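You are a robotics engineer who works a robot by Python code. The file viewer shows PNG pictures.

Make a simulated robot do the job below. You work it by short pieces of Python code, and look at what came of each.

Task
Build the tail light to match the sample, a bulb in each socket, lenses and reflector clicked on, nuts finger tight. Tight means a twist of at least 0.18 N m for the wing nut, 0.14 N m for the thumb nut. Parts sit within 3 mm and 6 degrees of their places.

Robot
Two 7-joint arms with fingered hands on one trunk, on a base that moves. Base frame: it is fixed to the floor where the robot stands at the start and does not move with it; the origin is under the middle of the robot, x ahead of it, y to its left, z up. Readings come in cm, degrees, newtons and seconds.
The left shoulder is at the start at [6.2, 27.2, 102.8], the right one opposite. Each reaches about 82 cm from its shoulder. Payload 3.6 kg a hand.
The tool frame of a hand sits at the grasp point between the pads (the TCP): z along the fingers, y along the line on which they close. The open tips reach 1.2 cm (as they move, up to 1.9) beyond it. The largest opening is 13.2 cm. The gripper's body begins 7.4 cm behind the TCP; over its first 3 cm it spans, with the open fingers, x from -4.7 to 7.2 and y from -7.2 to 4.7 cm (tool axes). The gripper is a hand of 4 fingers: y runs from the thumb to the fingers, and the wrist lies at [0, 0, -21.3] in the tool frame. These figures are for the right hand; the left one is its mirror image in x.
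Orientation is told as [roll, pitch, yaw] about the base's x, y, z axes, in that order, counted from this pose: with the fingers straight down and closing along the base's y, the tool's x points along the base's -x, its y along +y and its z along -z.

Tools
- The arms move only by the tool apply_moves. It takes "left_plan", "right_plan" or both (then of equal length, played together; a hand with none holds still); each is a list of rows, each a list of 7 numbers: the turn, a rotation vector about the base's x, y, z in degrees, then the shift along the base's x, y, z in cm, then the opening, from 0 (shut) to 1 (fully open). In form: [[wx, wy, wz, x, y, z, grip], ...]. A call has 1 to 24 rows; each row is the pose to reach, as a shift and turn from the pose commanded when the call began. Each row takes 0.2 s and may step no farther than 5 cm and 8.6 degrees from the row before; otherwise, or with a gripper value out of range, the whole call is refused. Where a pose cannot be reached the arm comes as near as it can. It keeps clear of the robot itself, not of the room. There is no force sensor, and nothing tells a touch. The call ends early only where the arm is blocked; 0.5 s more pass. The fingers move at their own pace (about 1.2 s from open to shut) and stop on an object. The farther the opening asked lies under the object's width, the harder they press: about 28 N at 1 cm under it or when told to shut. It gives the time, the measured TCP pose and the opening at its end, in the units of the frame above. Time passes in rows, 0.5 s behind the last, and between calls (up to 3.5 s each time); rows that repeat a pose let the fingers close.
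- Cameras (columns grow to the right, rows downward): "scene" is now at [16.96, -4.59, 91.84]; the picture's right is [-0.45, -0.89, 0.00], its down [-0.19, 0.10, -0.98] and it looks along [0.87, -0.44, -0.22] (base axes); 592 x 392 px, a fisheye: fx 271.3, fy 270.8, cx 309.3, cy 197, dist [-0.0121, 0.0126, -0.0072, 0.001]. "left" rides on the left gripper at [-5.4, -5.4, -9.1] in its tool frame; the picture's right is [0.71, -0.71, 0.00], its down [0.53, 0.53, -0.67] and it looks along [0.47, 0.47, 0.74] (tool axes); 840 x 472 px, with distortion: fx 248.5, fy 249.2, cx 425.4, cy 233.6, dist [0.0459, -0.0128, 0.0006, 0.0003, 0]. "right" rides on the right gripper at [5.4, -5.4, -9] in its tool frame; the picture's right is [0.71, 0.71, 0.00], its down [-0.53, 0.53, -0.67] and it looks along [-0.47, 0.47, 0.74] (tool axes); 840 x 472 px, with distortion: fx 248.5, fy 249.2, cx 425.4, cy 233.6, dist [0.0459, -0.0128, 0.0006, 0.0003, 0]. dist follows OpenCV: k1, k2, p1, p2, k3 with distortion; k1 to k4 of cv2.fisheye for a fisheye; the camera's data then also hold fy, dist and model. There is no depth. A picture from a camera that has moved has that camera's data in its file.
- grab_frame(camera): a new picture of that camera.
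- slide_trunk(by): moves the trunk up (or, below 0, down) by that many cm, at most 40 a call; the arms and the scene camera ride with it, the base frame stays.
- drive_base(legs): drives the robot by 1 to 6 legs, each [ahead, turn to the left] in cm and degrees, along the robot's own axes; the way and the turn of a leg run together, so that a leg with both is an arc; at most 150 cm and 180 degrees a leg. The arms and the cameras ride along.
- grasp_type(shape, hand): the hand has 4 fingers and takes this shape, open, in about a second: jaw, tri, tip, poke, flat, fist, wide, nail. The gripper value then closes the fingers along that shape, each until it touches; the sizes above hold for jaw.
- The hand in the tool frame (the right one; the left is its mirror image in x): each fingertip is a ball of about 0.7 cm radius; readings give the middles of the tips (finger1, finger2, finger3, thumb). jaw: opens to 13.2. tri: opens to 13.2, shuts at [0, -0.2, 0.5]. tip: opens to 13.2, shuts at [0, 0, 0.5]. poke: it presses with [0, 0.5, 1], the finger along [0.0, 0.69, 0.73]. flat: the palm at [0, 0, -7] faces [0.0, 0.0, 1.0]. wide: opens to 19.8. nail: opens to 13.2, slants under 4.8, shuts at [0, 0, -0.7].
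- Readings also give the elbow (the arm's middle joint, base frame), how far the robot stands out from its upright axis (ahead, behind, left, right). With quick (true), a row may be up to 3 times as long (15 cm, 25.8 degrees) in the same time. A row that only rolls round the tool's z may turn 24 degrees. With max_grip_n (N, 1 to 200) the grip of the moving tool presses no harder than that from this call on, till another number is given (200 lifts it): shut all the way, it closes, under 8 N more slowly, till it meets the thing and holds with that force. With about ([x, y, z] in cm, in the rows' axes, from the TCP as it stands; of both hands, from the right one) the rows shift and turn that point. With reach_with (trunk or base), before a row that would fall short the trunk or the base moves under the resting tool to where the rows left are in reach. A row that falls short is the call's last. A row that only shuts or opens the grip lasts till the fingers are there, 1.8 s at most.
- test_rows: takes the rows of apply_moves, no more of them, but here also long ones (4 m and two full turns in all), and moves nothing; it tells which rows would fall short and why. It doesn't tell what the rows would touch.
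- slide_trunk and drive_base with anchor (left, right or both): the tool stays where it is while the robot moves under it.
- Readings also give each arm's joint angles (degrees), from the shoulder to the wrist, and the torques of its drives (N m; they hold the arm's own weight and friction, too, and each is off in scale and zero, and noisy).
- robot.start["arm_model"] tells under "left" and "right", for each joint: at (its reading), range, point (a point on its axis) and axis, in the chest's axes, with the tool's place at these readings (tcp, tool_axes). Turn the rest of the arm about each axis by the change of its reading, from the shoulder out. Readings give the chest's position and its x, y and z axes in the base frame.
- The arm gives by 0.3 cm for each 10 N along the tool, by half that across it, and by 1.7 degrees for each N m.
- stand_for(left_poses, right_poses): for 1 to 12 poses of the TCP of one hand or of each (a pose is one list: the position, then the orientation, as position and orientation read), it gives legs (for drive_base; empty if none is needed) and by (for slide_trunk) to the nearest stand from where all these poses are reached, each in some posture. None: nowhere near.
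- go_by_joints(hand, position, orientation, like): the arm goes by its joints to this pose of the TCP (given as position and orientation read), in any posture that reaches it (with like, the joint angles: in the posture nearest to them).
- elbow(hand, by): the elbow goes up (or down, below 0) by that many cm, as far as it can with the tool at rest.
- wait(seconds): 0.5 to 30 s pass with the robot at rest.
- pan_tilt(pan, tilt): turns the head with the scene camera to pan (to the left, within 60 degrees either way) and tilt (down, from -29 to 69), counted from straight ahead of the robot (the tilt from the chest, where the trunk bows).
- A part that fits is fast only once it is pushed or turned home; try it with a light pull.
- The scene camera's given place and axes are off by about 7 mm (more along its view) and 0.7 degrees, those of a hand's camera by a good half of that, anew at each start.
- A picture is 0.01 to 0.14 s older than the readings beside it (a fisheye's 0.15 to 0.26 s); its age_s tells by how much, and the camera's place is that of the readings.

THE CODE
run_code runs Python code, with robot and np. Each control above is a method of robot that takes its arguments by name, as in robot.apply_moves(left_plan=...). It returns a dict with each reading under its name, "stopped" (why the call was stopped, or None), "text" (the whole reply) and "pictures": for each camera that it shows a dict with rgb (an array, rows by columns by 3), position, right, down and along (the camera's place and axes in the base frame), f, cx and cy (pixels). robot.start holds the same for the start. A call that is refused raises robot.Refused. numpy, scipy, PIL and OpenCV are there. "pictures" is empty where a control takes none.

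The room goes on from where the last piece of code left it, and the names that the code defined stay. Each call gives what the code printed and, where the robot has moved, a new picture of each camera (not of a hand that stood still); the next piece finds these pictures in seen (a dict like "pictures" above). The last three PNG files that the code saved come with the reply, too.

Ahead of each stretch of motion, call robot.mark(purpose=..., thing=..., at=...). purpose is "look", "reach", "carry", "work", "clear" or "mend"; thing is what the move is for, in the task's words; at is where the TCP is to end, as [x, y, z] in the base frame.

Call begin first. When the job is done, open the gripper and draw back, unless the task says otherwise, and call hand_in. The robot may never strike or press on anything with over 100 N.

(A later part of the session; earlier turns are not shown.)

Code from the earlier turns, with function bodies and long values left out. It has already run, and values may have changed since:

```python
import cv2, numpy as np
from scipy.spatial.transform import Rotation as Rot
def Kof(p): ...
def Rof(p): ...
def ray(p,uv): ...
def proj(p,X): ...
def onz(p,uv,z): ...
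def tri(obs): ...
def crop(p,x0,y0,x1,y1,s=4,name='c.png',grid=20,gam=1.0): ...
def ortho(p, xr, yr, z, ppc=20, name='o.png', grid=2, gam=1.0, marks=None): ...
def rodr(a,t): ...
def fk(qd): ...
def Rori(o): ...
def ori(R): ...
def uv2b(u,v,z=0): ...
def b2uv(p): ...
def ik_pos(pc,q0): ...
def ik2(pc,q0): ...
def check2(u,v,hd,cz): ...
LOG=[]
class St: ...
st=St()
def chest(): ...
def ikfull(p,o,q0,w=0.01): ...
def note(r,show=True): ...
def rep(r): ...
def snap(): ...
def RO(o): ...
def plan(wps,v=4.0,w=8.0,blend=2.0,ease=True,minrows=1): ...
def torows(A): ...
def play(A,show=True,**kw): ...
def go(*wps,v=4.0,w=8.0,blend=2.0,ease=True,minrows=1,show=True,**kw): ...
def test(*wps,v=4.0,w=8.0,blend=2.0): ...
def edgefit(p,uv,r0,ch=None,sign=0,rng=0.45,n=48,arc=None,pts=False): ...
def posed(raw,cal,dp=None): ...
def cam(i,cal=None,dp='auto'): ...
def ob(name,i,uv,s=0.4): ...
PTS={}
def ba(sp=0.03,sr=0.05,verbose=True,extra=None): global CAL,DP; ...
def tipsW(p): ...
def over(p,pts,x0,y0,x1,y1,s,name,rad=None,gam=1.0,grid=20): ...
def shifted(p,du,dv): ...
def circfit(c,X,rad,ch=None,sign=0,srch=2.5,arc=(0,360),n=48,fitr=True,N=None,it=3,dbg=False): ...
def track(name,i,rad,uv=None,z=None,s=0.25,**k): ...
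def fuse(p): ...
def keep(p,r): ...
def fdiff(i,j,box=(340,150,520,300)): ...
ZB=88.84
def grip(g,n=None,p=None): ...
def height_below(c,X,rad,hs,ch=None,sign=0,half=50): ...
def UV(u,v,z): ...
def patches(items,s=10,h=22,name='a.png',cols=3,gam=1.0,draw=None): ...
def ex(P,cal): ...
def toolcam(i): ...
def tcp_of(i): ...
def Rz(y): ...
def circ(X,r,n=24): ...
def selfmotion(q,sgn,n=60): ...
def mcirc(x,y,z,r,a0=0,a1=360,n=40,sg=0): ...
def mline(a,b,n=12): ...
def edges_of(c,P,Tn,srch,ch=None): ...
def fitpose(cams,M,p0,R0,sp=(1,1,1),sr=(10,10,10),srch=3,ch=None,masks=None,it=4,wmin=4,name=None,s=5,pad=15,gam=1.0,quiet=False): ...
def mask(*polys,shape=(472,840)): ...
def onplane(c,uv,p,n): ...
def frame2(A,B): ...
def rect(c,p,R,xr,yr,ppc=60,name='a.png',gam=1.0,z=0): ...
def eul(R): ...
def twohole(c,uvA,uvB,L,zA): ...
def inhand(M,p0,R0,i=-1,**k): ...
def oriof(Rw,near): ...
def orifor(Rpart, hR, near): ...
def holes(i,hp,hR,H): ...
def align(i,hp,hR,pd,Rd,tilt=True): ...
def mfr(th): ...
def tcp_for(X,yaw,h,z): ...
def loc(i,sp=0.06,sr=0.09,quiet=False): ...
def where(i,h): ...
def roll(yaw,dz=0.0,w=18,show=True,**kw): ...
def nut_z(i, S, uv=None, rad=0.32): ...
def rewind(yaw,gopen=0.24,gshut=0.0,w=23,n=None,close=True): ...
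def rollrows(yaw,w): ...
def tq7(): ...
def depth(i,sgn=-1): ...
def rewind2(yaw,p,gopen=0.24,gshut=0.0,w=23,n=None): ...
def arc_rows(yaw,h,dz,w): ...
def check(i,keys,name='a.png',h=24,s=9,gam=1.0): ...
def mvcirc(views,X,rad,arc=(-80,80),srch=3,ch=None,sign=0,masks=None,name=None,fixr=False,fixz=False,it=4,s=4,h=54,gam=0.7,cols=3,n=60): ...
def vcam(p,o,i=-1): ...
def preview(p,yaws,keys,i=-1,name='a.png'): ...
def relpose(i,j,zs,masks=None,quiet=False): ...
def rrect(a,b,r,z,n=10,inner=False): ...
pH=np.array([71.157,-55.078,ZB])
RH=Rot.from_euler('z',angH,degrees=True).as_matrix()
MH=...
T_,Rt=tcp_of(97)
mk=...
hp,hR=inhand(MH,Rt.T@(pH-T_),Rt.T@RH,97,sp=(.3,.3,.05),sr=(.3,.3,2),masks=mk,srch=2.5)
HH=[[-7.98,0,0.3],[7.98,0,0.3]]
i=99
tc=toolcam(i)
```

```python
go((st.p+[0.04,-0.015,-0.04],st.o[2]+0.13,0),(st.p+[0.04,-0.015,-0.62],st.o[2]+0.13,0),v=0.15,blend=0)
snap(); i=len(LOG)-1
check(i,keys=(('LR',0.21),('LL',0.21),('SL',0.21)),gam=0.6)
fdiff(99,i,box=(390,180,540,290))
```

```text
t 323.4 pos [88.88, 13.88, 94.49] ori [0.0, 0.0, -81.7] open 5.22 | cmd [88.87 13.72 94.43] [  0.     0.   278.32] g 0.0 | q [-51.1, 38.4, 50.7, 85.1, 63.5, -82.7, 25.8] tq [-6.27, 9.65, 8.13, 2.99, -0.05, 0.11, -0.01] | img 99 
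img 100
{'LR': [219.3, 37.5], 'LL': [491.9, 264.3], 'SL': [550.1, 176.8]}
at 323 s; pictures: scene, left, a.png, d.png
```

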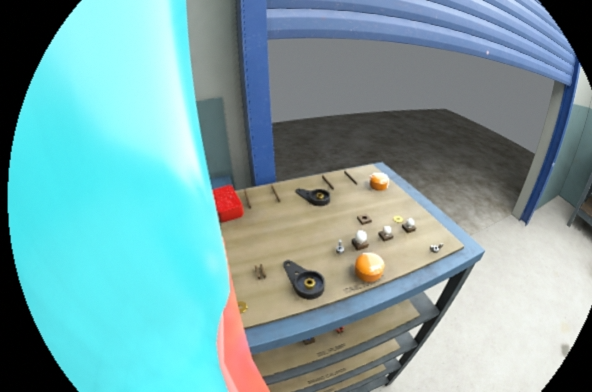

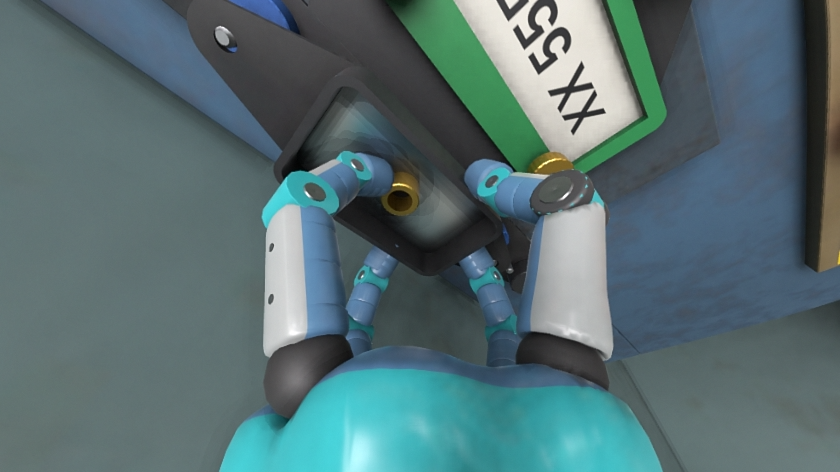

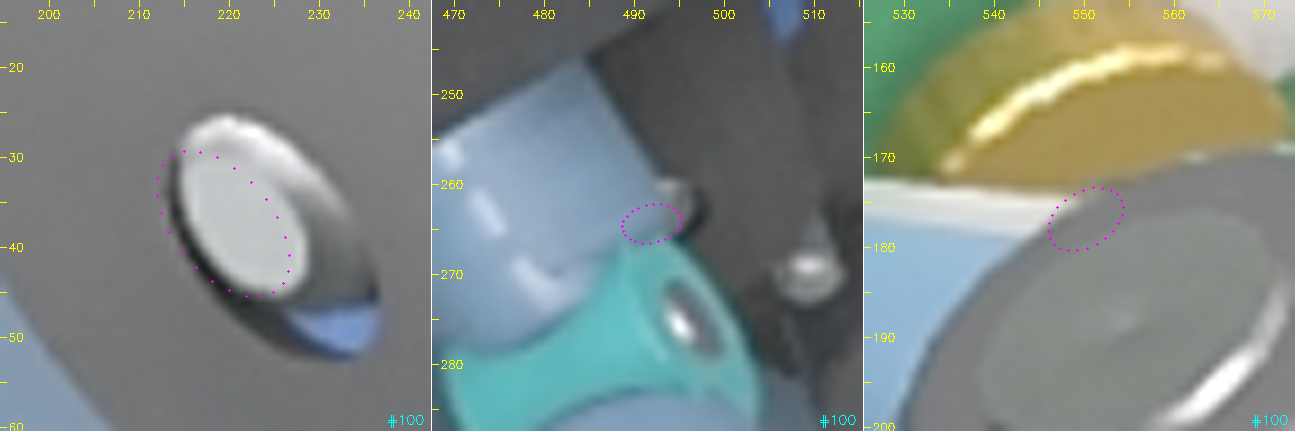

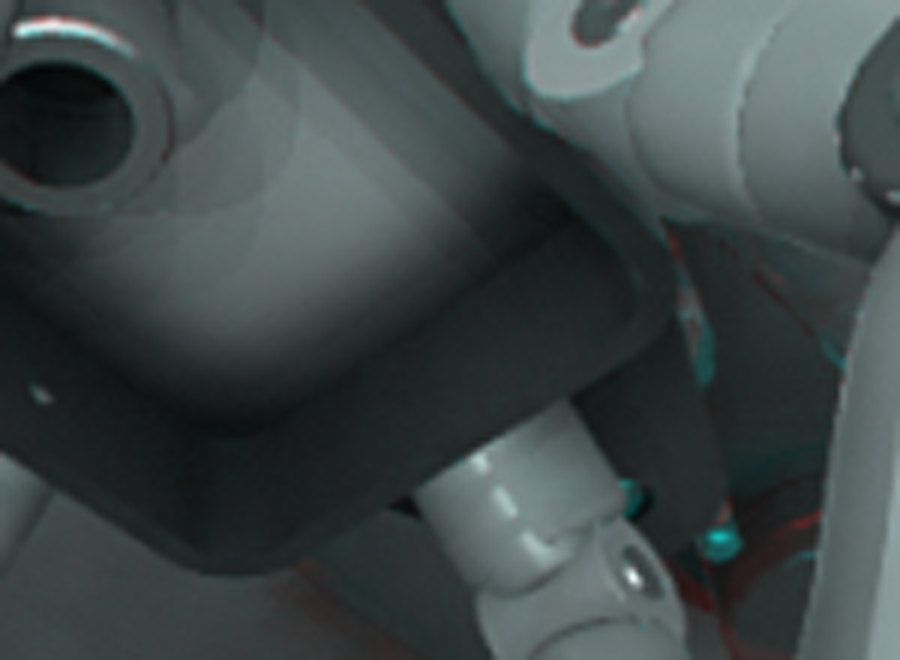

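```python
go(([st.p[0],st.p[1]-0.02,92.74],st.o[2],0),v=0.4)
snap(); i=len(LOG)-1
check(i,keys=(('LR',0.21),('LL',0.21),('pinL',0.15)),gam=0.6)
fdiff(100,i,box=(200,20,520,290))
```

```text
t 324.9 pos [89.04, 13.77, 92.86] ori [0.0, 0.1, -81.7] open 5.22 | cmd [88.87 13.7  92.74] [  0.     0.   278.32] g 0.0 | q [-49.5, 37.9, 49.1, 83.0, 62.3, -80.9, 24.9] tq [-6.24, 9.23, 7.44, 3.31, 0.11, 0.03, -0.03] | img 100 
img 101
{'LR': [190.0, 46.5], 'LL': [500.1, 286.6], 'pinL': [517.9, 291.5]}
at 325 s; pictures: scene, left, a.png, d.png
```

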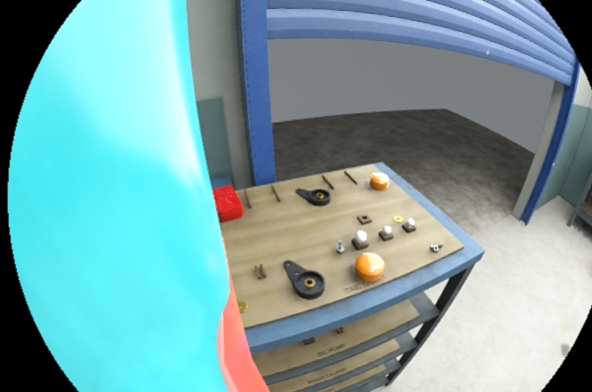

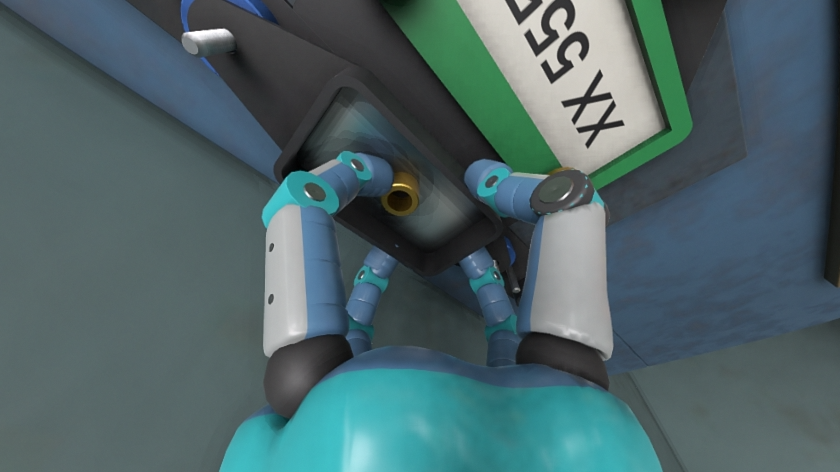

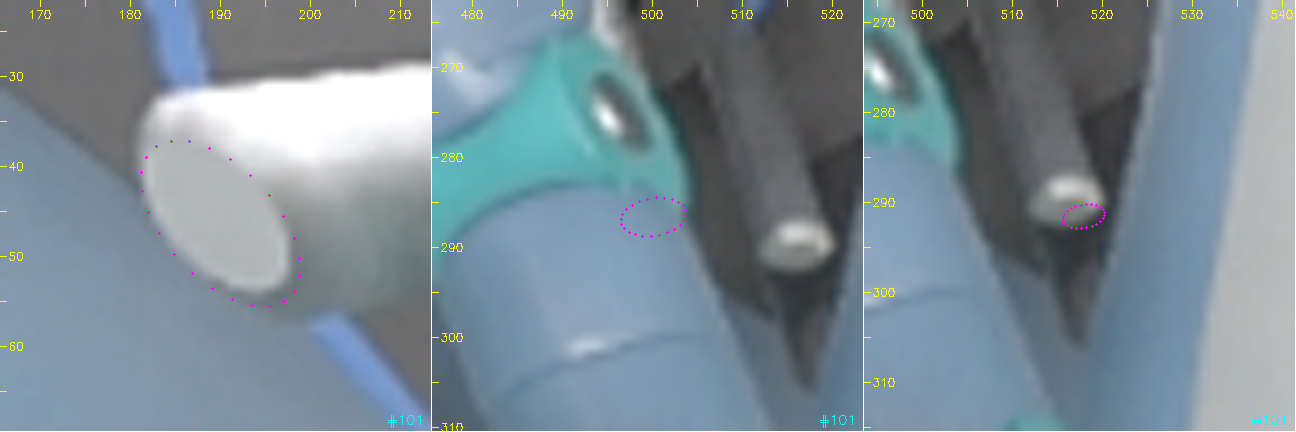

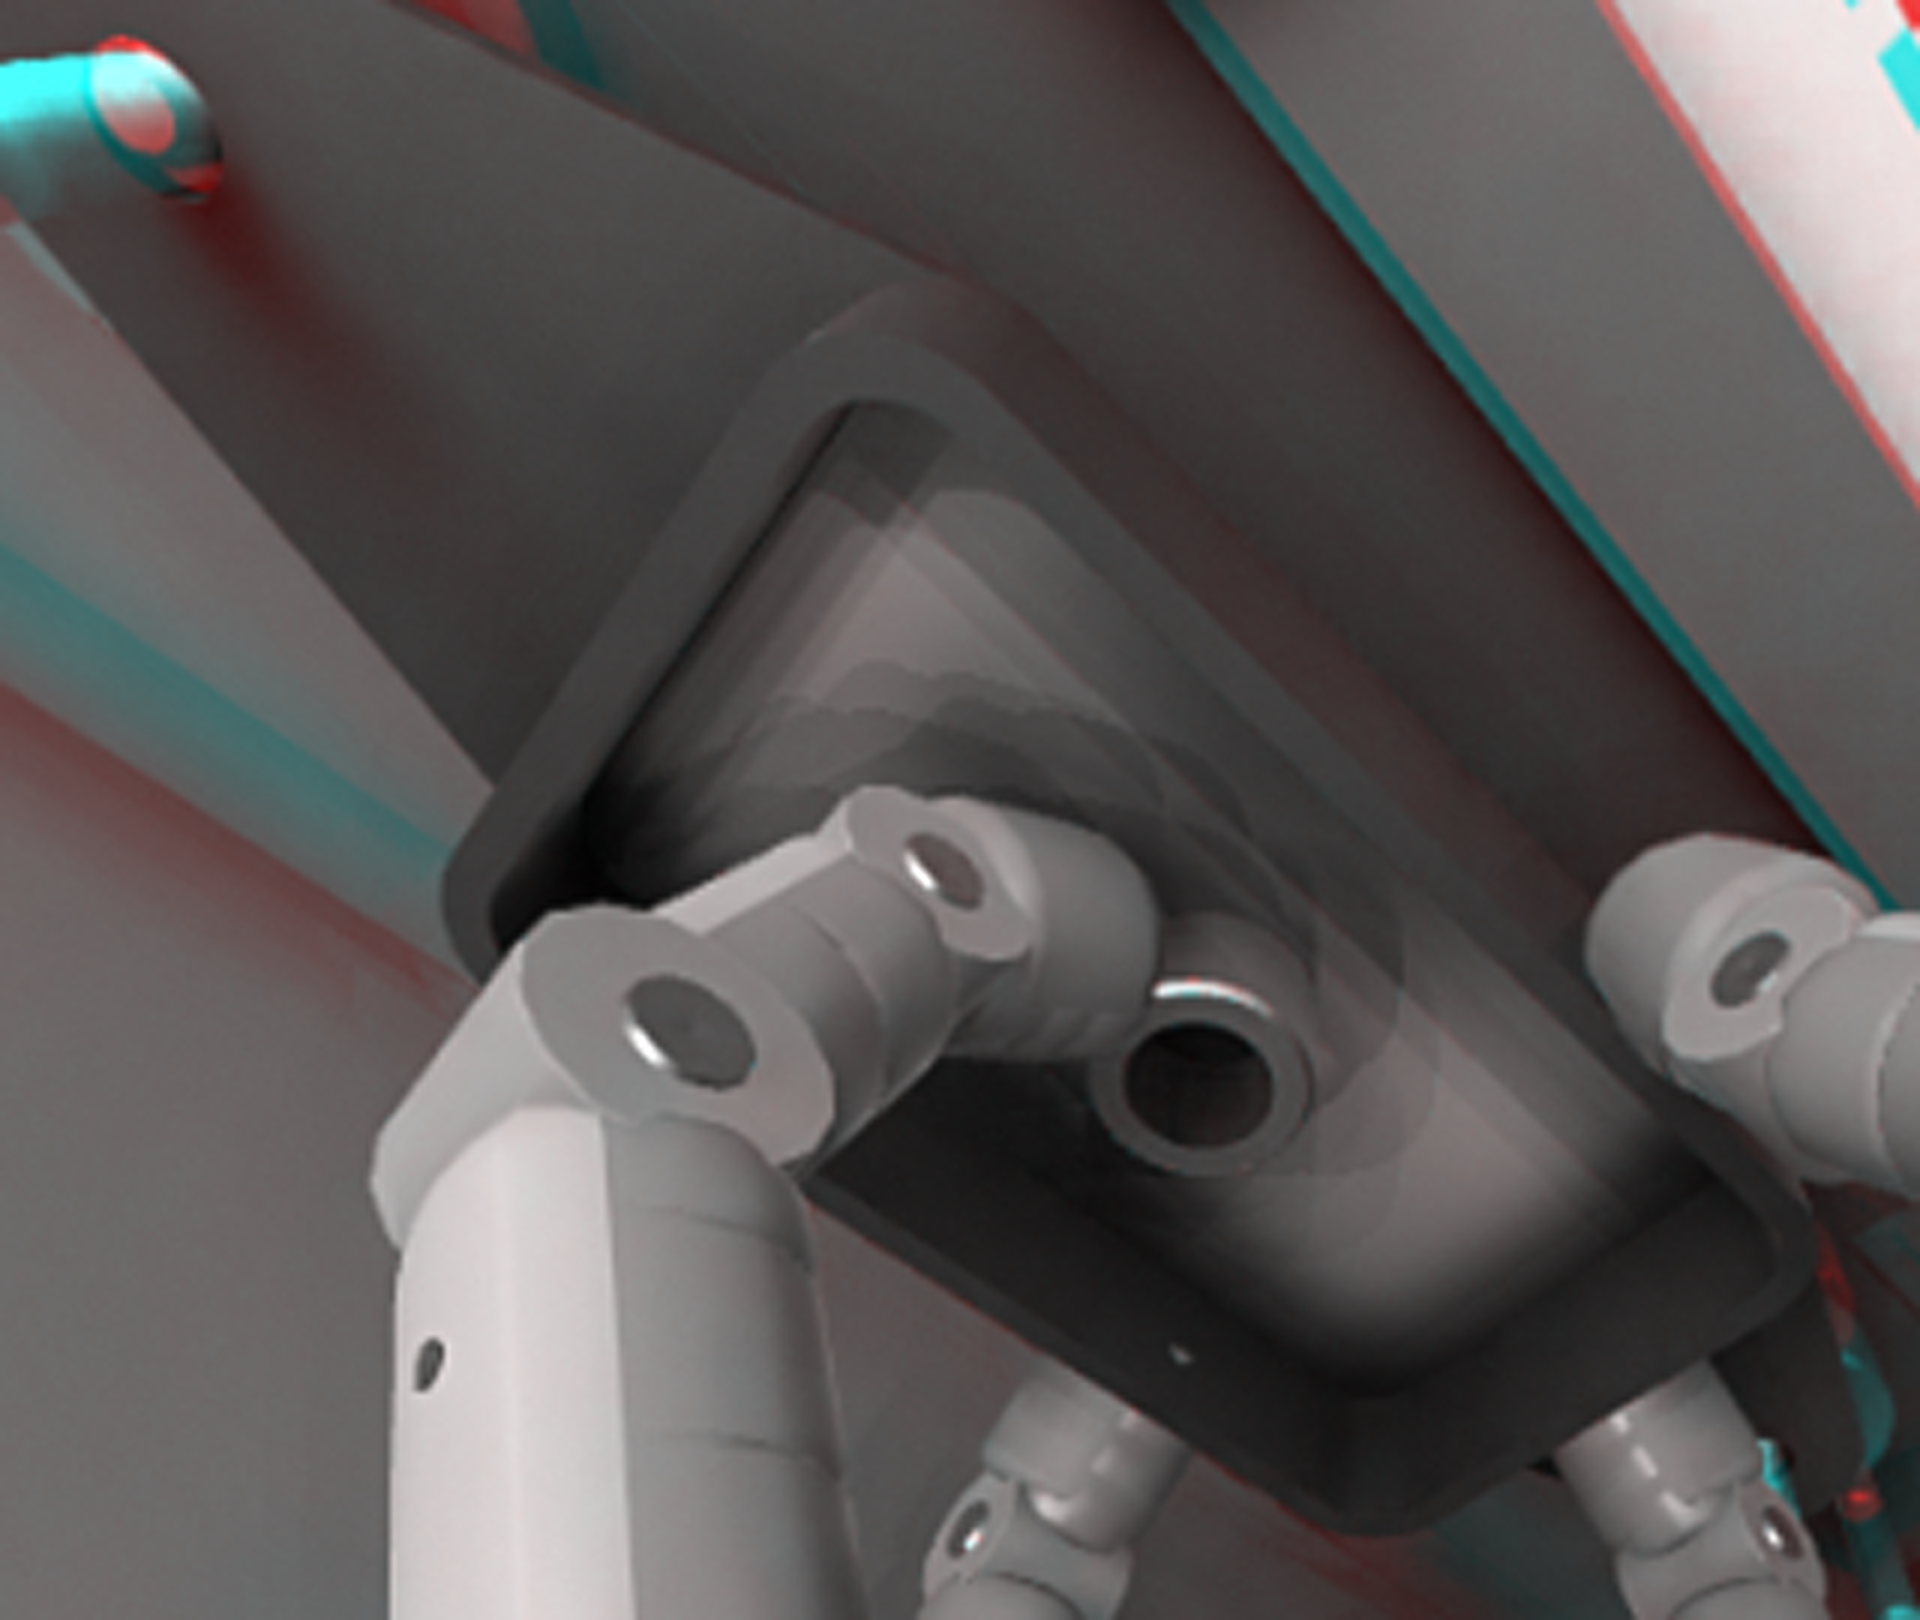

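```python
C2=np.array([81.2,-35.3,89.8]); C1=np.array([58.5,-27.5,89.8])
for nm,C in (('2',C2),('1',C1)):
    L=[(j,proj(cam(j),C)[0]) for j in range(len(LOG))]
    print(nm,[(j,u.round().astype(int).tolist(),round(float(np.linalg.norm(cam(j)['position']-C)))) for j,u in L if 0<u[0]<840 and 0<u[1]<360 and np.linalg.norm(cam(j)['position']-C)<24])
crop(LOG[89],575,165,790,285,5,'a.png',gam=0.6,grid=10)
crop(LOG[62],650,0,840,170,5,'b.png',gam=0.6,grid=10)
crop(LOG[77],700,110,840,270,6,'c.png',gam=0.6,grid=10)
```

```text
2 [(1, [574, 198], 20), (2, [555, 207], 20), (3, [556, 208], 20), (4, [579, 242], 18), (5, [590, 256], 17), (6, [591, 258], 17), (7, [590, 257], 17), (8, [563, 215], 20), (18, [620, 71], 17), (19, [631, 178], 18), (20, [664, 204], 16), (21, [663, 203], 16), (22, [625, 172], 18), (53, [353, 287], 22), (54, [347, 315], 20), (55, [347, 314], 20), (56, [353, 294], 21), (62, [408, 302], 23), (63, [405, 330], 21), (88, [634, 200], 20), (89, [660, 232], 18)]
1 [(29, [211, 222], 20), (30, [188, 249], 19), (31, [217, 221], 20), (32, [219, 277], 20), (33, [218, 277], 20), (34, [228, 264], 21), (35, [302, 279], 18), (36, [302, 283], 18), (37, [206, 118], 15), (38, [186, 128], 14), (39, [214, 98], 15), (42, [24, 1], 22), (62, [791, 10], 18), (78, [836, 221], 24)]
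at 325 s; pictures: a.png, b.png, c.png
```

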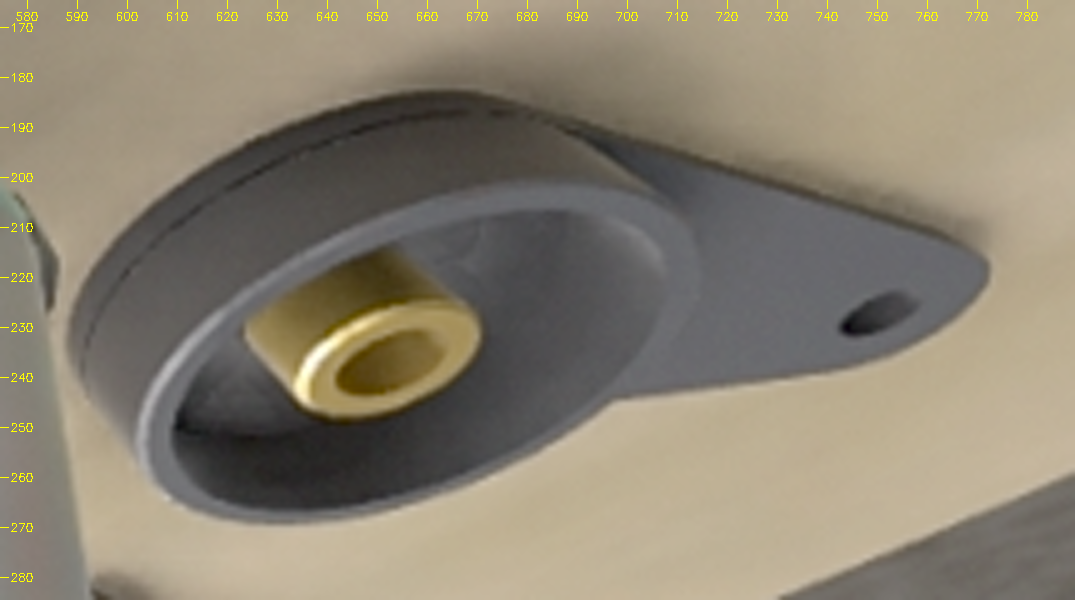

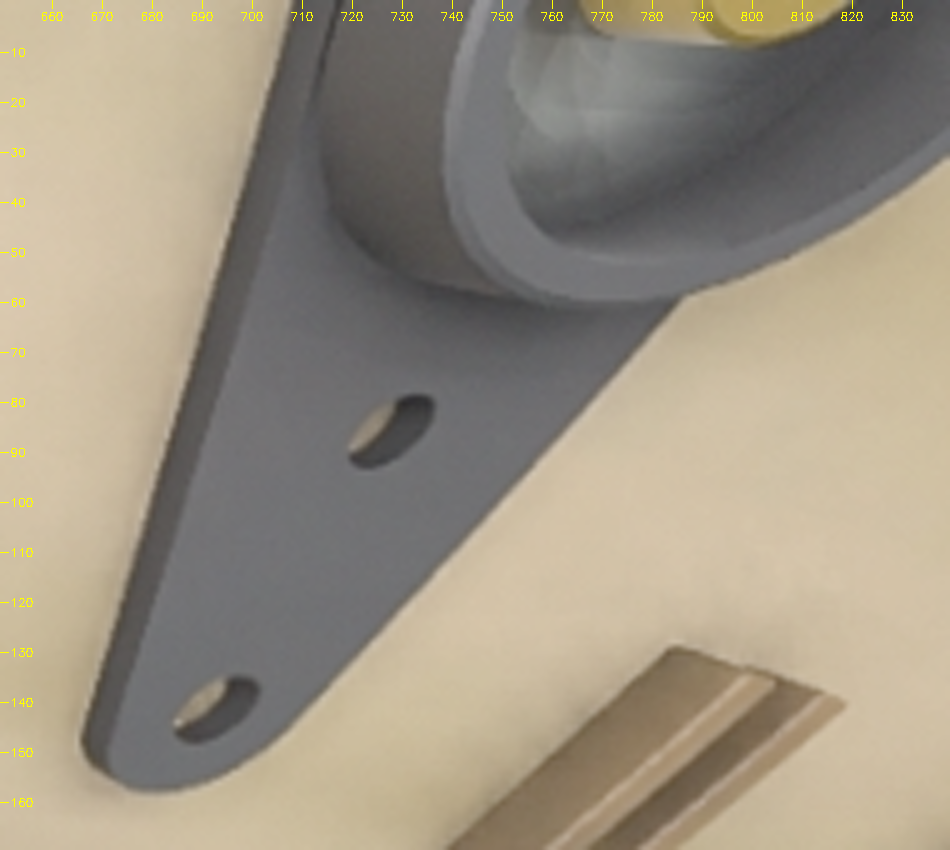

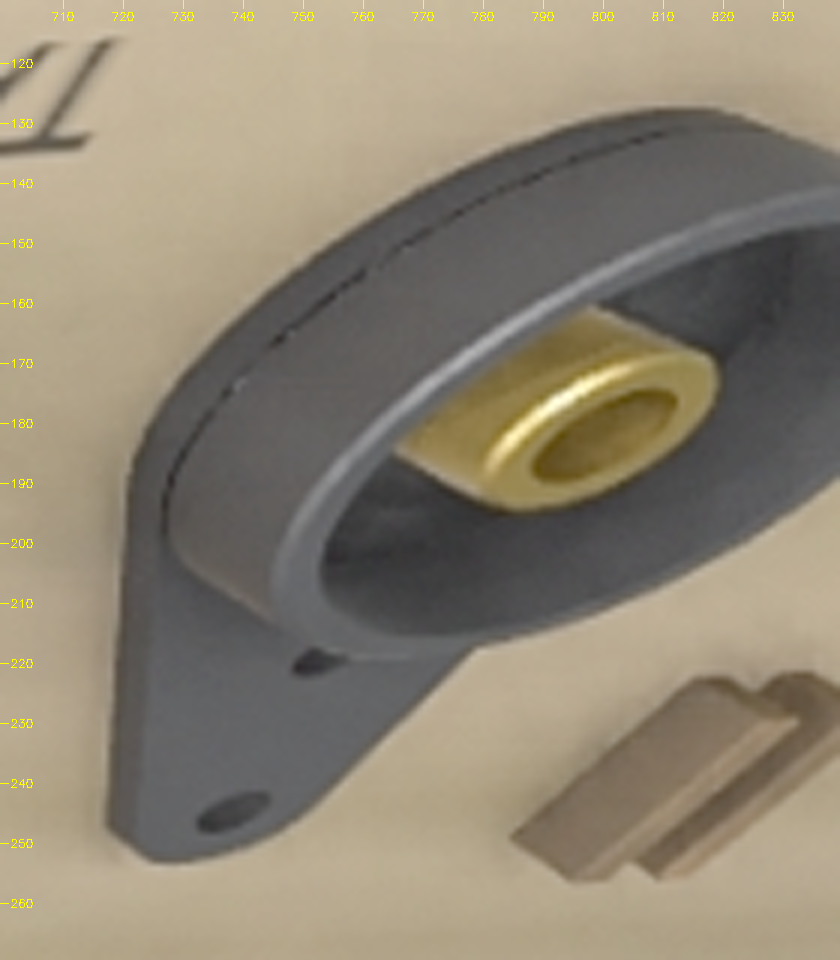

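```python
s2,e=tri([(cam(89),(652.5,237)),(cam(88),(627,205)),(cam(62),(402,302))]); print(s2,e)
s2=mvcirc([89,88,18,20,22,63],s2,0.48,arc=(-180,180),sign=1,srch=3,h=60,s=3,name='a.png',ch=[1,0,0])
r2=mvcirc([89,20,22,18],s2[:3],2.05,arc=(-80,80),sign=0,srch=4,h=70,s=3,name='b.png',cols=4)
h2,e=tri([(cam(89),(750.5,227.3)),(cam(88),(714,198.5)),(cam(62),(427,326))]); print(h2,e)
hb,e=tri([(cam(62),(693,141.5)),(cam(77),(738.5,244.8)),(cam(63),(737,165))]); print(hb,e)
hs=onz(cam(62),(728,86),hb[2])[0]; print(hs,np.linalg.norm(hs-hb))
s1=onz(cam(77),(800.3,182.2),s2[2])[0]; print(s1)
s1=mvcirc([77,37,38,39,29,30],s1,0.48,arc=(-180,180),sign=1,srch=3,h=70,s=3,name='c.png',ch=[1,0,0])
print(np.linalg.norm(s1[:2]-hb[:2]),np.linalg.norm(s2[:2]-h2[:2]),np.linalg.norm(PTS['padL'][:2]-PTS['LL'][:2]),np.linalg.norm(PTS['pinL'][:2]-PTS['LL'][:2]),np.linalg.norm(PTS['pinR'][:2]-PTS['LR'][:2]))
```

```text
[ 81.51 -35.72  89.65] [0.04, 0.05, 0.04]
circle [81.457, -35.715, 89.728, 0.491] med 0.20
circle [81.355, -35.766, 89.586, 2.07] med 0.18
[ 85.7  -31.91  89.06] [0.07, 0.05, 0.06]
[ 63.23 -25.41  89.17] [0.03, 0.01, 0.03]
[ 60.95 -26.46  89.17] 2.5058206178711346
[ 57.94 -27.13  89.73]
circle [57.947, -27.137, 89.738, 0.499] med 0.00
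5.5547731412669235 5.697213105266302 6.011802006158756 2.5449340847810666 2.5219929917867128
at 325 s; pictures: a.png, b.png, c.png
```

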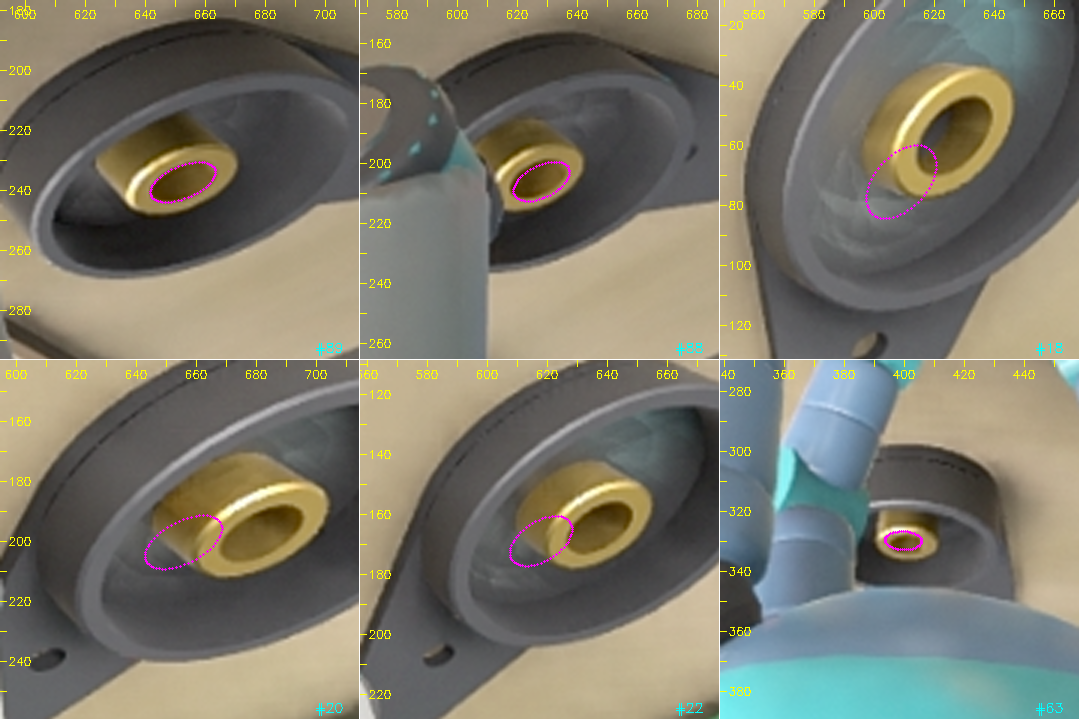

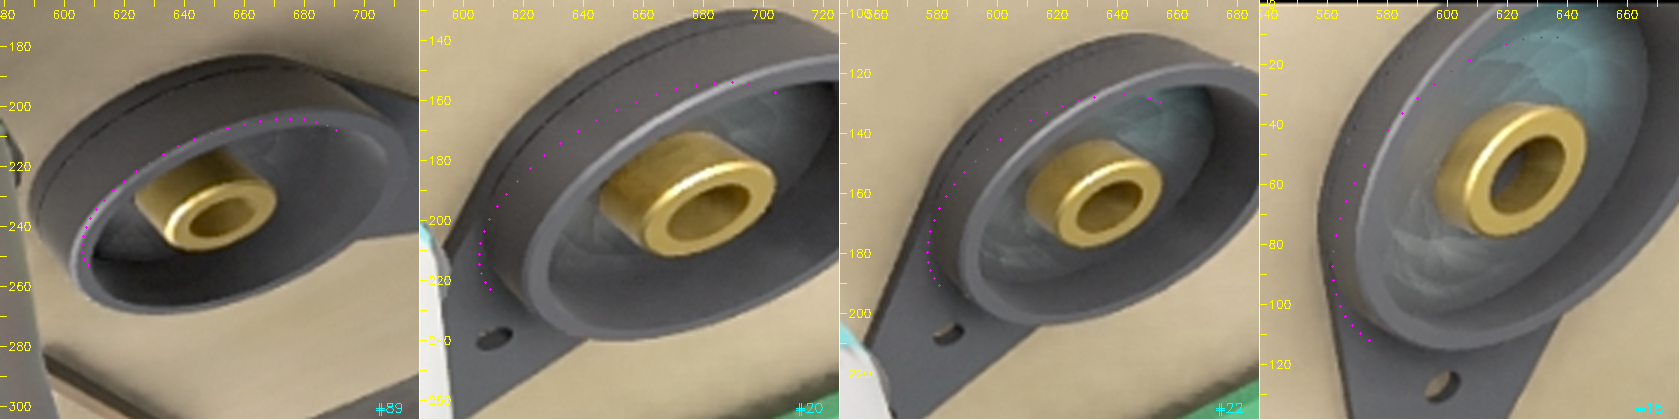

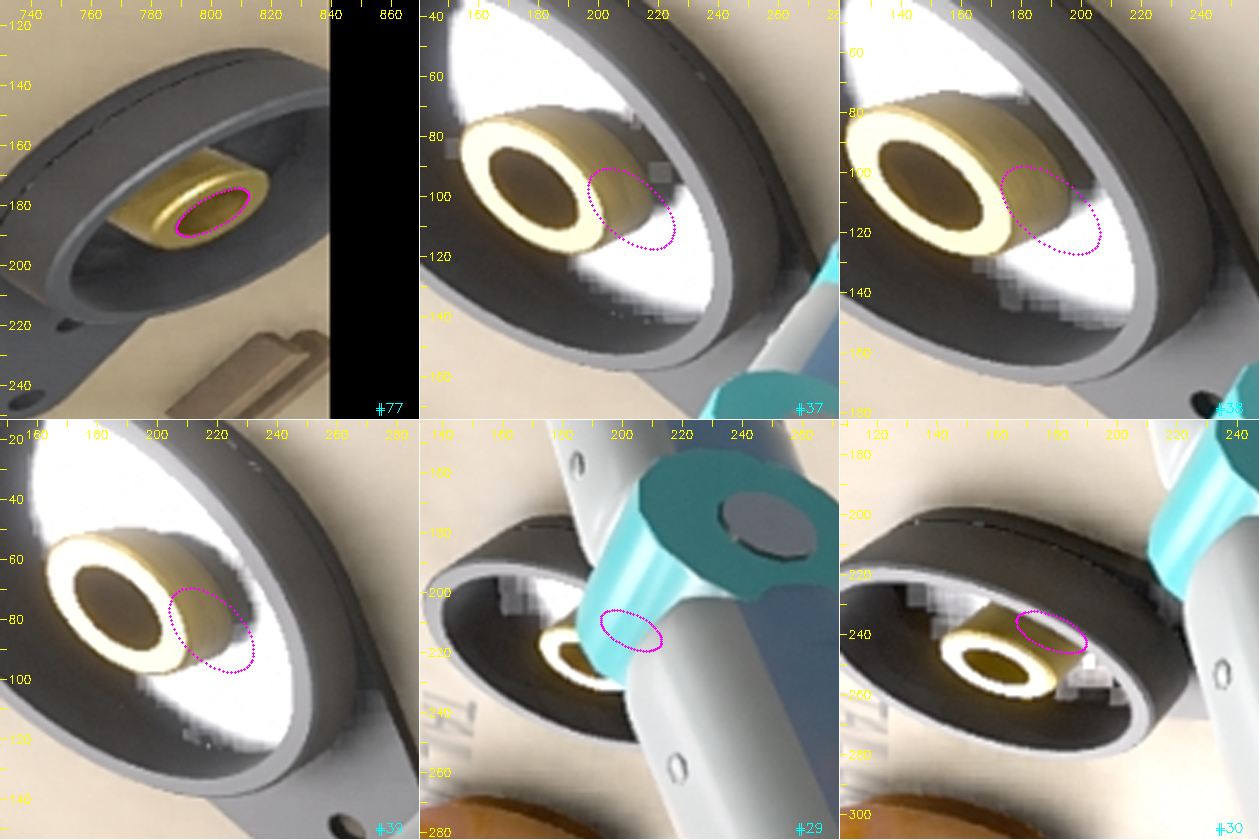

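```python
s2,e=tri([(cam(89),(652.5,237)),(cam(18),(627,56.5)),(cam(20),(681.5,197.3)),(cam(22),(639.3,164.3))]); print(s2,e)
s1,e=tri([(cam(77),(800.3,182.2)),(cam(37),(178.5,96.5)),(cam(38),(149.8,104)),(cam(39),(187,76)),(cam(30),(159.3,250))]); print(s1,e)
r1=mvcirc([37,38,39,30,77],s1+[0,0,0.2],1.97,arc=(-180,180),sign=1,srch=6,h=100,s=2,name='b.png',cols=3)
ro=mvcirc([37,38,39,30,77],r1[:3],2.22,arc=(-180,180),sign=0,srch=2.5,h=100,s=2,name='a.png',cols=3)
print(np.linalg.norm(s1[:2]-hb[:2]),np.linalg.norm(s2[:2]-h2[:2]))
print(onz(cam(89),(750.5,227.3),89.14),onz(cam(18),(598,127),89.14),onz(cam(22),(584,207),89.14))
```

```text
[ 80.74 -35.76  90.18] [0.01, 0.02, 0.03, 0.04]
[ 57.66 -27.92  90.21] [0.05, 0.02, 0.04, 0.04, 0.06]
circle [57.674, -27.829, 90.505, 2.073] med 0.12
circle [57.628, -27.784, 90.427, 2.212] med 0.19
6.106271862980209 6.279042788535194
[[ 85.51 -31.88  89.14]] [[ 83.48 -33.59  89.14]] [[ 83.47 -33.52  89.14]]
at 325 s; pictures: b.png, a.png
```

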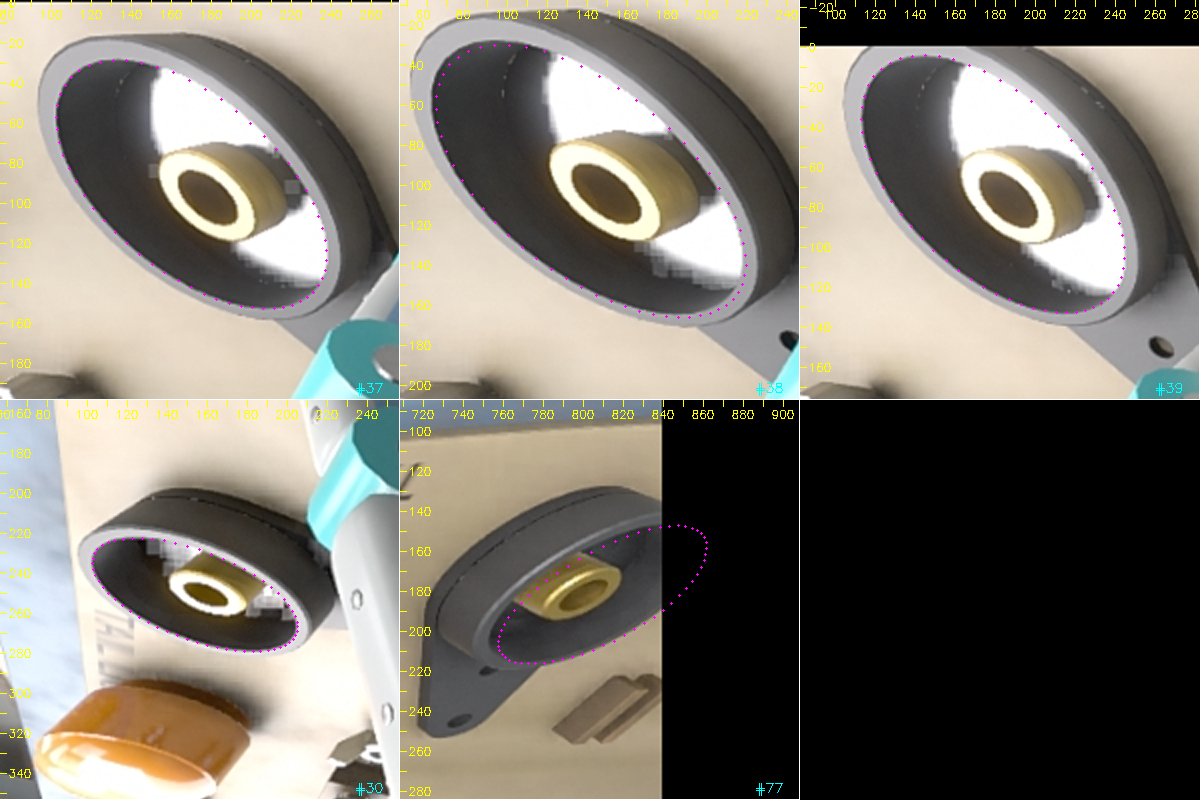

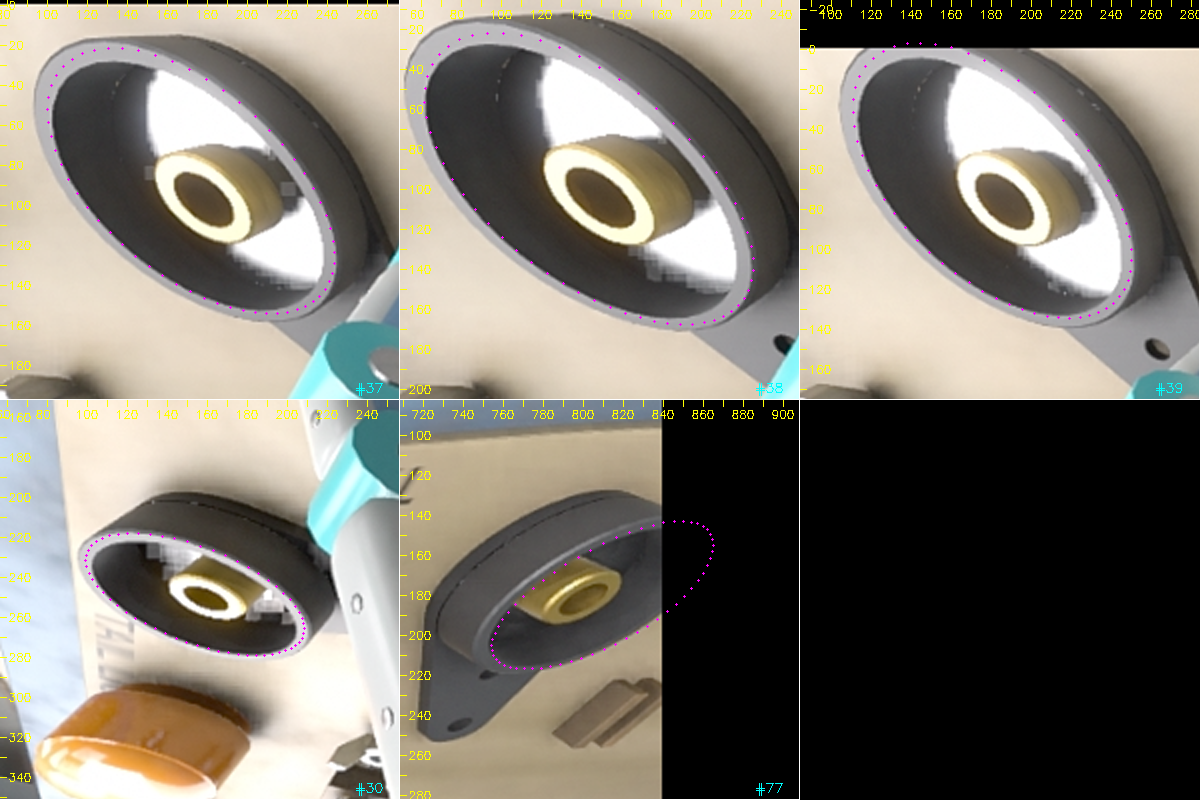

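```python
robot.mark(purpose='clear',thing='tail lamp housing',at=[88.9,13.7,96.5])
grip(0.46)
robot.mark(purpose='reach',thing='indicator housing',at=[80.74,-35.76,90.45])
y0=st.o[2]
W=[([88.87,13.7,95.8],y0,0.46),([87,8,97.5],y0-20,0.45),([81.5,-30,96],100,0.45),([80.70,-35.72,92.8],84.1,0.45)]
test(*W,w=14); go(*W,w=14)
snap(); i=len(LOG)-1
MI=np.vstack([mcirc(0,0,1.62,2.1,n=48),mcirc(0,0,1.35,0.46,n=20),mcirc(6.05,0,0.3,0.33,n=20),mcirc(3.55,0,0.3,0.27,n=20)])
RZ=lambda a:Rot.from_euler('z',a,degrees=True).as_matrix()
pI,RI=fitpose(cam(i),MI,[80.74,-35.76,ZB],RZ(39.1),sp=(.3,.3,.05),sr=(.2,.2,3),srch=4,name='a.png',s=5,gam=0.6)
```

```text
t 326.2 pos [89.04, 13.76, 92.83] ori [-0.2, 0.1, -81.6] open 6.04 | cmd [88.87 13.7  92.74] [  0.     0.   278.32] g 0.46 | q [-49.5, 37.9, 49.1, 83.0, 62.3, -80.9, 25.0] tq [-6.22, 10.49, 7.82, 3.29, 0.02, 0.03, -0.04] | img 101 
[[-3.65, 0.03, 0.44], [0.01, 3.66, 0.51], [3.66, 0.01, 0.46], [-0.06, -3.68, 0.43]]
17 every row is in reach
left fingertips at the last pose, as now bent (base frame): [[81.1, -32.0, 92.3], [77.1, -35.3, 92.3], [80.3, -39.3, 92.3], [84.3, -36.0, 92.3]]
Traceback (most recent call last):
  File "code169", line 6, in <module>
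    test(*W,w=14); go(*W,w=14)
                   ~~^^^^^^^^^
  File "code21", line 42, in go
    return play(plan(wps,v,w,blend,ease,minrows),show,**kw)
  File "code21", line 35, in play
    B=A[i:i+24]; r=robot.apply_moves(left_plan=torows(B),**kw)
                   ~~~~~~~~~~~~~~~~~^^^^^^^^^^^^^^^^^^^^^^^^^^
Refused: row 2 steps farther than a row can; nothing moved
at 326 s; pictures: scene, left
```

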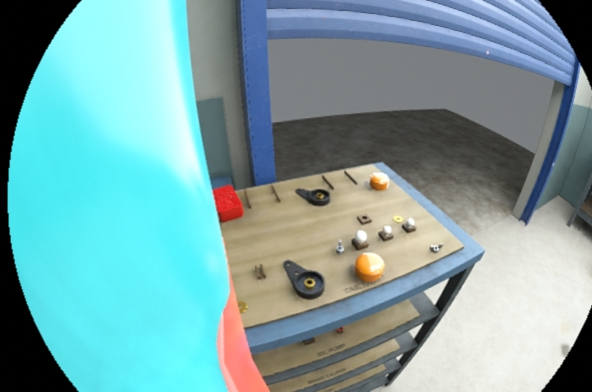

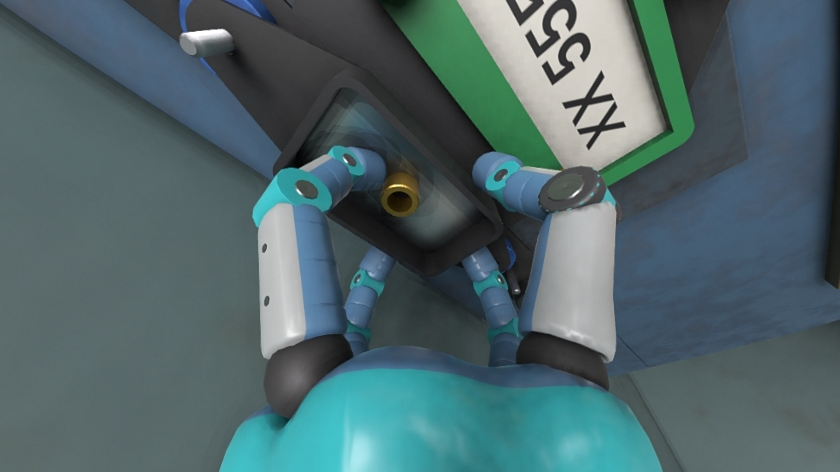

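```python
def path(wps,n=24,blend=2.0,turn=(0,1),yaw=None,g=None):
    """positions along wps in n rows (eased), the yaw spread evenly over the rows turn[0]..turn[1]"""
    A=plan([(w[0],None,w[1] if len(w)>1 else None) for w in wps],v=50,blend=blend*50/4,ease=True,minrows=n) if False else None
    P=np.array([np.r_[st.p,st.g]]+[np.r_[w[0],w[1]] for w in wps]); s=np.r_[0,np.cumsum(np.linalg.norm(np.diff(P[:,:3],axis=0),axis=1))]; L=s[-1]; N=600; ss=np.linspace(0,L,N)
    Q=np.array([np.interp(ss,s,P[:,k]) for k in range(4)]).T; h=int(min(N/4,blend/L*N))
    if h>0:
        E=np.r_[2*Q[0]-Q[h:0:-1],Q,2*Q[-1]-Q[-2:-h-2:-1]]; k=np.ones(2*h+1)/(2*h+1); Q=np.array([np.convolve(E[:,j],k,'valid') for j in range(4)]).T
    wt=np.ones(n); wt[0]=0.6; wt[-2]=0.7; wt[-1]=0.35; t=np.cumsum(wt)/wt.sum()*L
    a,b=turn; b=n+b if b<=0 else b; f=np.clip((np.arange(1,n+1)-a)/(b-a),0,1); y=st.o[2]+(yaw-st.o[2])*f
    R=[np.r_[[np.interp(x,ss,Q[:,k]) for k in range(3)],st.o[:2]*(1-ff),yy,np.interp(x,ss,Q[:,3])] for x,yy,ff in zip(t,y,f)]
    D=np.diff(np.array([np.r_[st.p,st.o,st.g]]+R),axis=0); print('rows',n,'max step %.1f cm %.1f deg'%(np.linalg.norm(D[:,:3],axis=1).max(),np.abs(D[:,5]).max()))
    return R
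def tst(A): t=robot.test_rows(left_plan=torows(A))['text']; print(t.splitlines()[0] if t.startswith('every') else t); return t.startswith('every')
A=path([([88.87,13.7,96.3],0.46),([86.5,8,97.5],0.45),([81.5,-30,96],0.45),([80.70,-35.72,92.8],0.45)],24,blend=1.2,turn=(2,0),yaw=91.5)
print(np.round(A[:4],1))
assert tst(A); play(A)
snap(); i=len(LOG)-1
MI=np.vstack([mcirc(0,0,1.62,2.1,n=48),mcirc(0,0,1.35,0.46,n=20),mcirc(6.05,0,0.3,0.33,n=20),mcirc(3.55,0,0.3,0.27,n=20)])
RZ=lambda a:Rot.from_euler('z',a,degrees=True).as_matrix()
pI,RI=fitpose(cam(i),MI,[80.74,-35.76,ZB],RZ(39.1),sp=(.3,.3,.05),sr=(.2,.2,3),srch=4,name='a.png',s=5,gam=0.6)
```

```text
rows 24 max step 2.4 cm 8.5 deg
[[ 88.9  13.7  94.2   0.    0.  278.3   0.5]
 [ 88.7  13.3  96.2   0.    0.  278.3   0.5]
 [ 87.8  11.2  96.8   0.    0.  269.8   0.5]
 [ 86.9   9.   97.3   0.    0.  261.3   0.5]]
every row is in reach
t 331.4 pos [80.85, -35.62, 92.85] ori [0.1, -0.3, 91.2] open 6.15 | cmd [ 80.7  -35.72  92.8 ] [ 0.   0.  91.5] g 0.45 | q [12.7, 59.4, -21.1, 89.7, 60.5, -84.0, -91.0] tq [5.88, 11.41, 8.22, 3.71, 0.0, 0.1, 0.02] | img 101 
img 102
fit p [80.749, -35.789, 88.722] dp [ 0.01 -0.03 -0.12] drot [-0.1  0.   0.1] sd [0.01 0.01 0.02 0.19 0.19 0.11] n 106 inl 0.72
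at 331 s; pictures: scene, left, a.png
```

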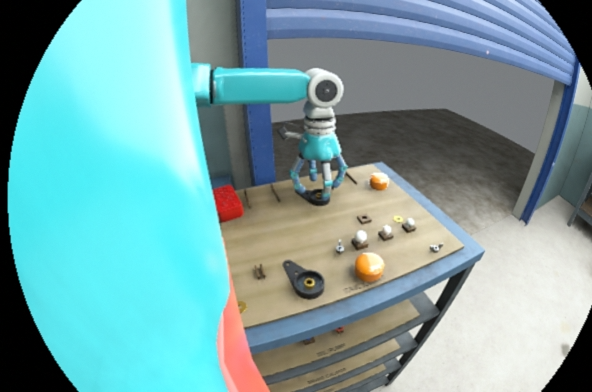

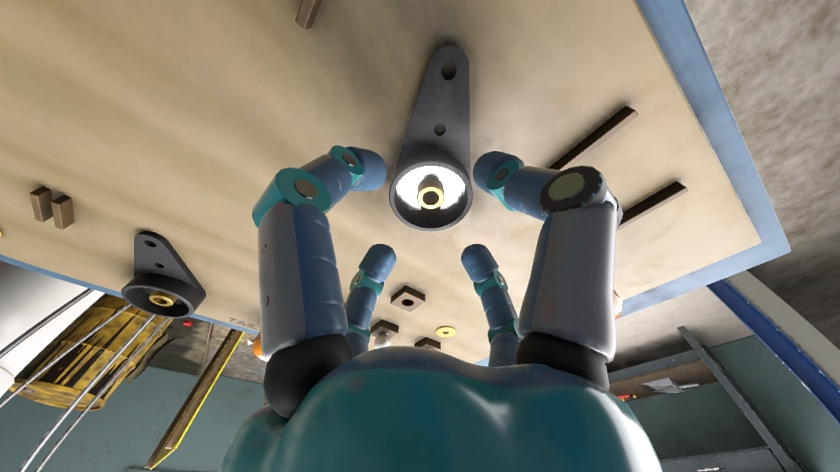

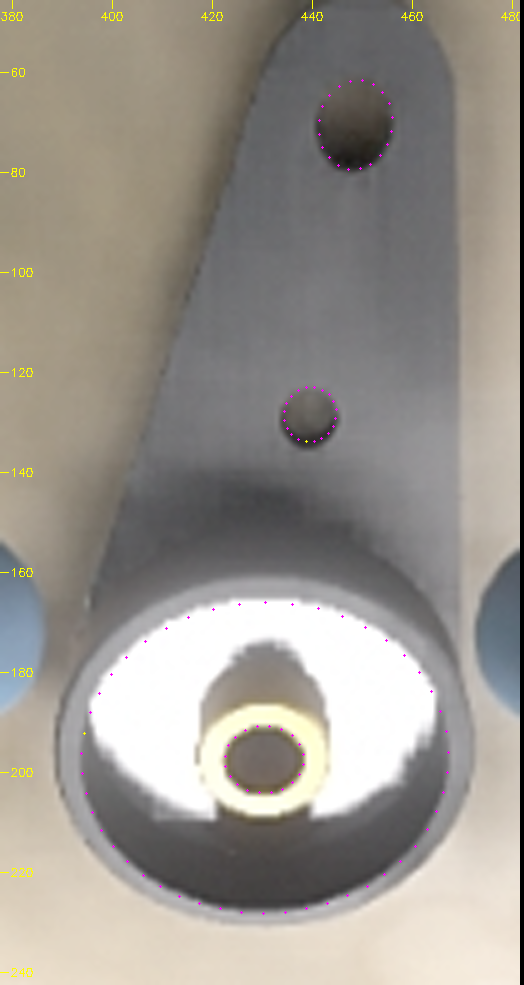

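```python
T_,_=tcp_of(102)
go((np.r_[st.p[:2]+np.array([80.77,-35.77])-T_[:2],90.42],84.2,0.44),v=0.8)
grip(0.0,12)
snap(); i=len(LOG)-1; T_,Rt=tcp_of(i)
MI=np.vstack([mcirc(0,0,1.58,2.08,n=48),mcirc(0,0,1.33,0.46,n=20),mcirc(6.03,0,0.3,0.345,n=20),mcirc(3.52,0,0.3,0.295,n=20)])
hp,hR=inhand(MI,Rt.T@(np.array([80.77,-35.77,ZB])-T_),Rt.T@RZ(39.2),i,name='a.png',s=5,gam=0.6,sp=(.3,.3,.04),sr=(.3,.3,2))
```

```text
t 332.5 pos [80.81, -35.73, 90.5] ori [-0.1, -0.1, 84.2] open 5.77 | cmd [ 80.73 -35.83  90.42] [ 0.   0.  84.2] g 0.44 | q [13.0, 58.1, -23.6, 86.6, 59.3, -80.3, -99.1] tq [6.44, 11.1, 7.54, 3.71, 0.03, 0.07, -0.04] | img 102 
t 333.8 pos [80.72, -35.77, 90.46] ori [-0.1, 0.0, 84.2] open 4.43 | cmd [ 80.73 -35.83  90.42] [ 0.   0.  84.2] g 0.0 | q [12.9, 58.0, -23.7, 86.8, 59.2, -80.3, -98.8] tq [6.48, 10.98, 7.69, 3.83, -0.05, 0.08, -0.01] | img 102 
[[-2.82, 0.09, 0.36], [0.06, 2.93, 0.51], [2.83, -0.04, 0.52], [0.08, -2.68, 0.56]]
img 103
fit p [0.034, 0.1, 1.609] dp [0.03 0.18 0.  ] drot [-0.   0.1 -0.9] sd [0.01 0.01 0.01 0.25 0.25 0.09] n 108 inl 0.84
at 334 s; pictures: scene, left, a.png
```

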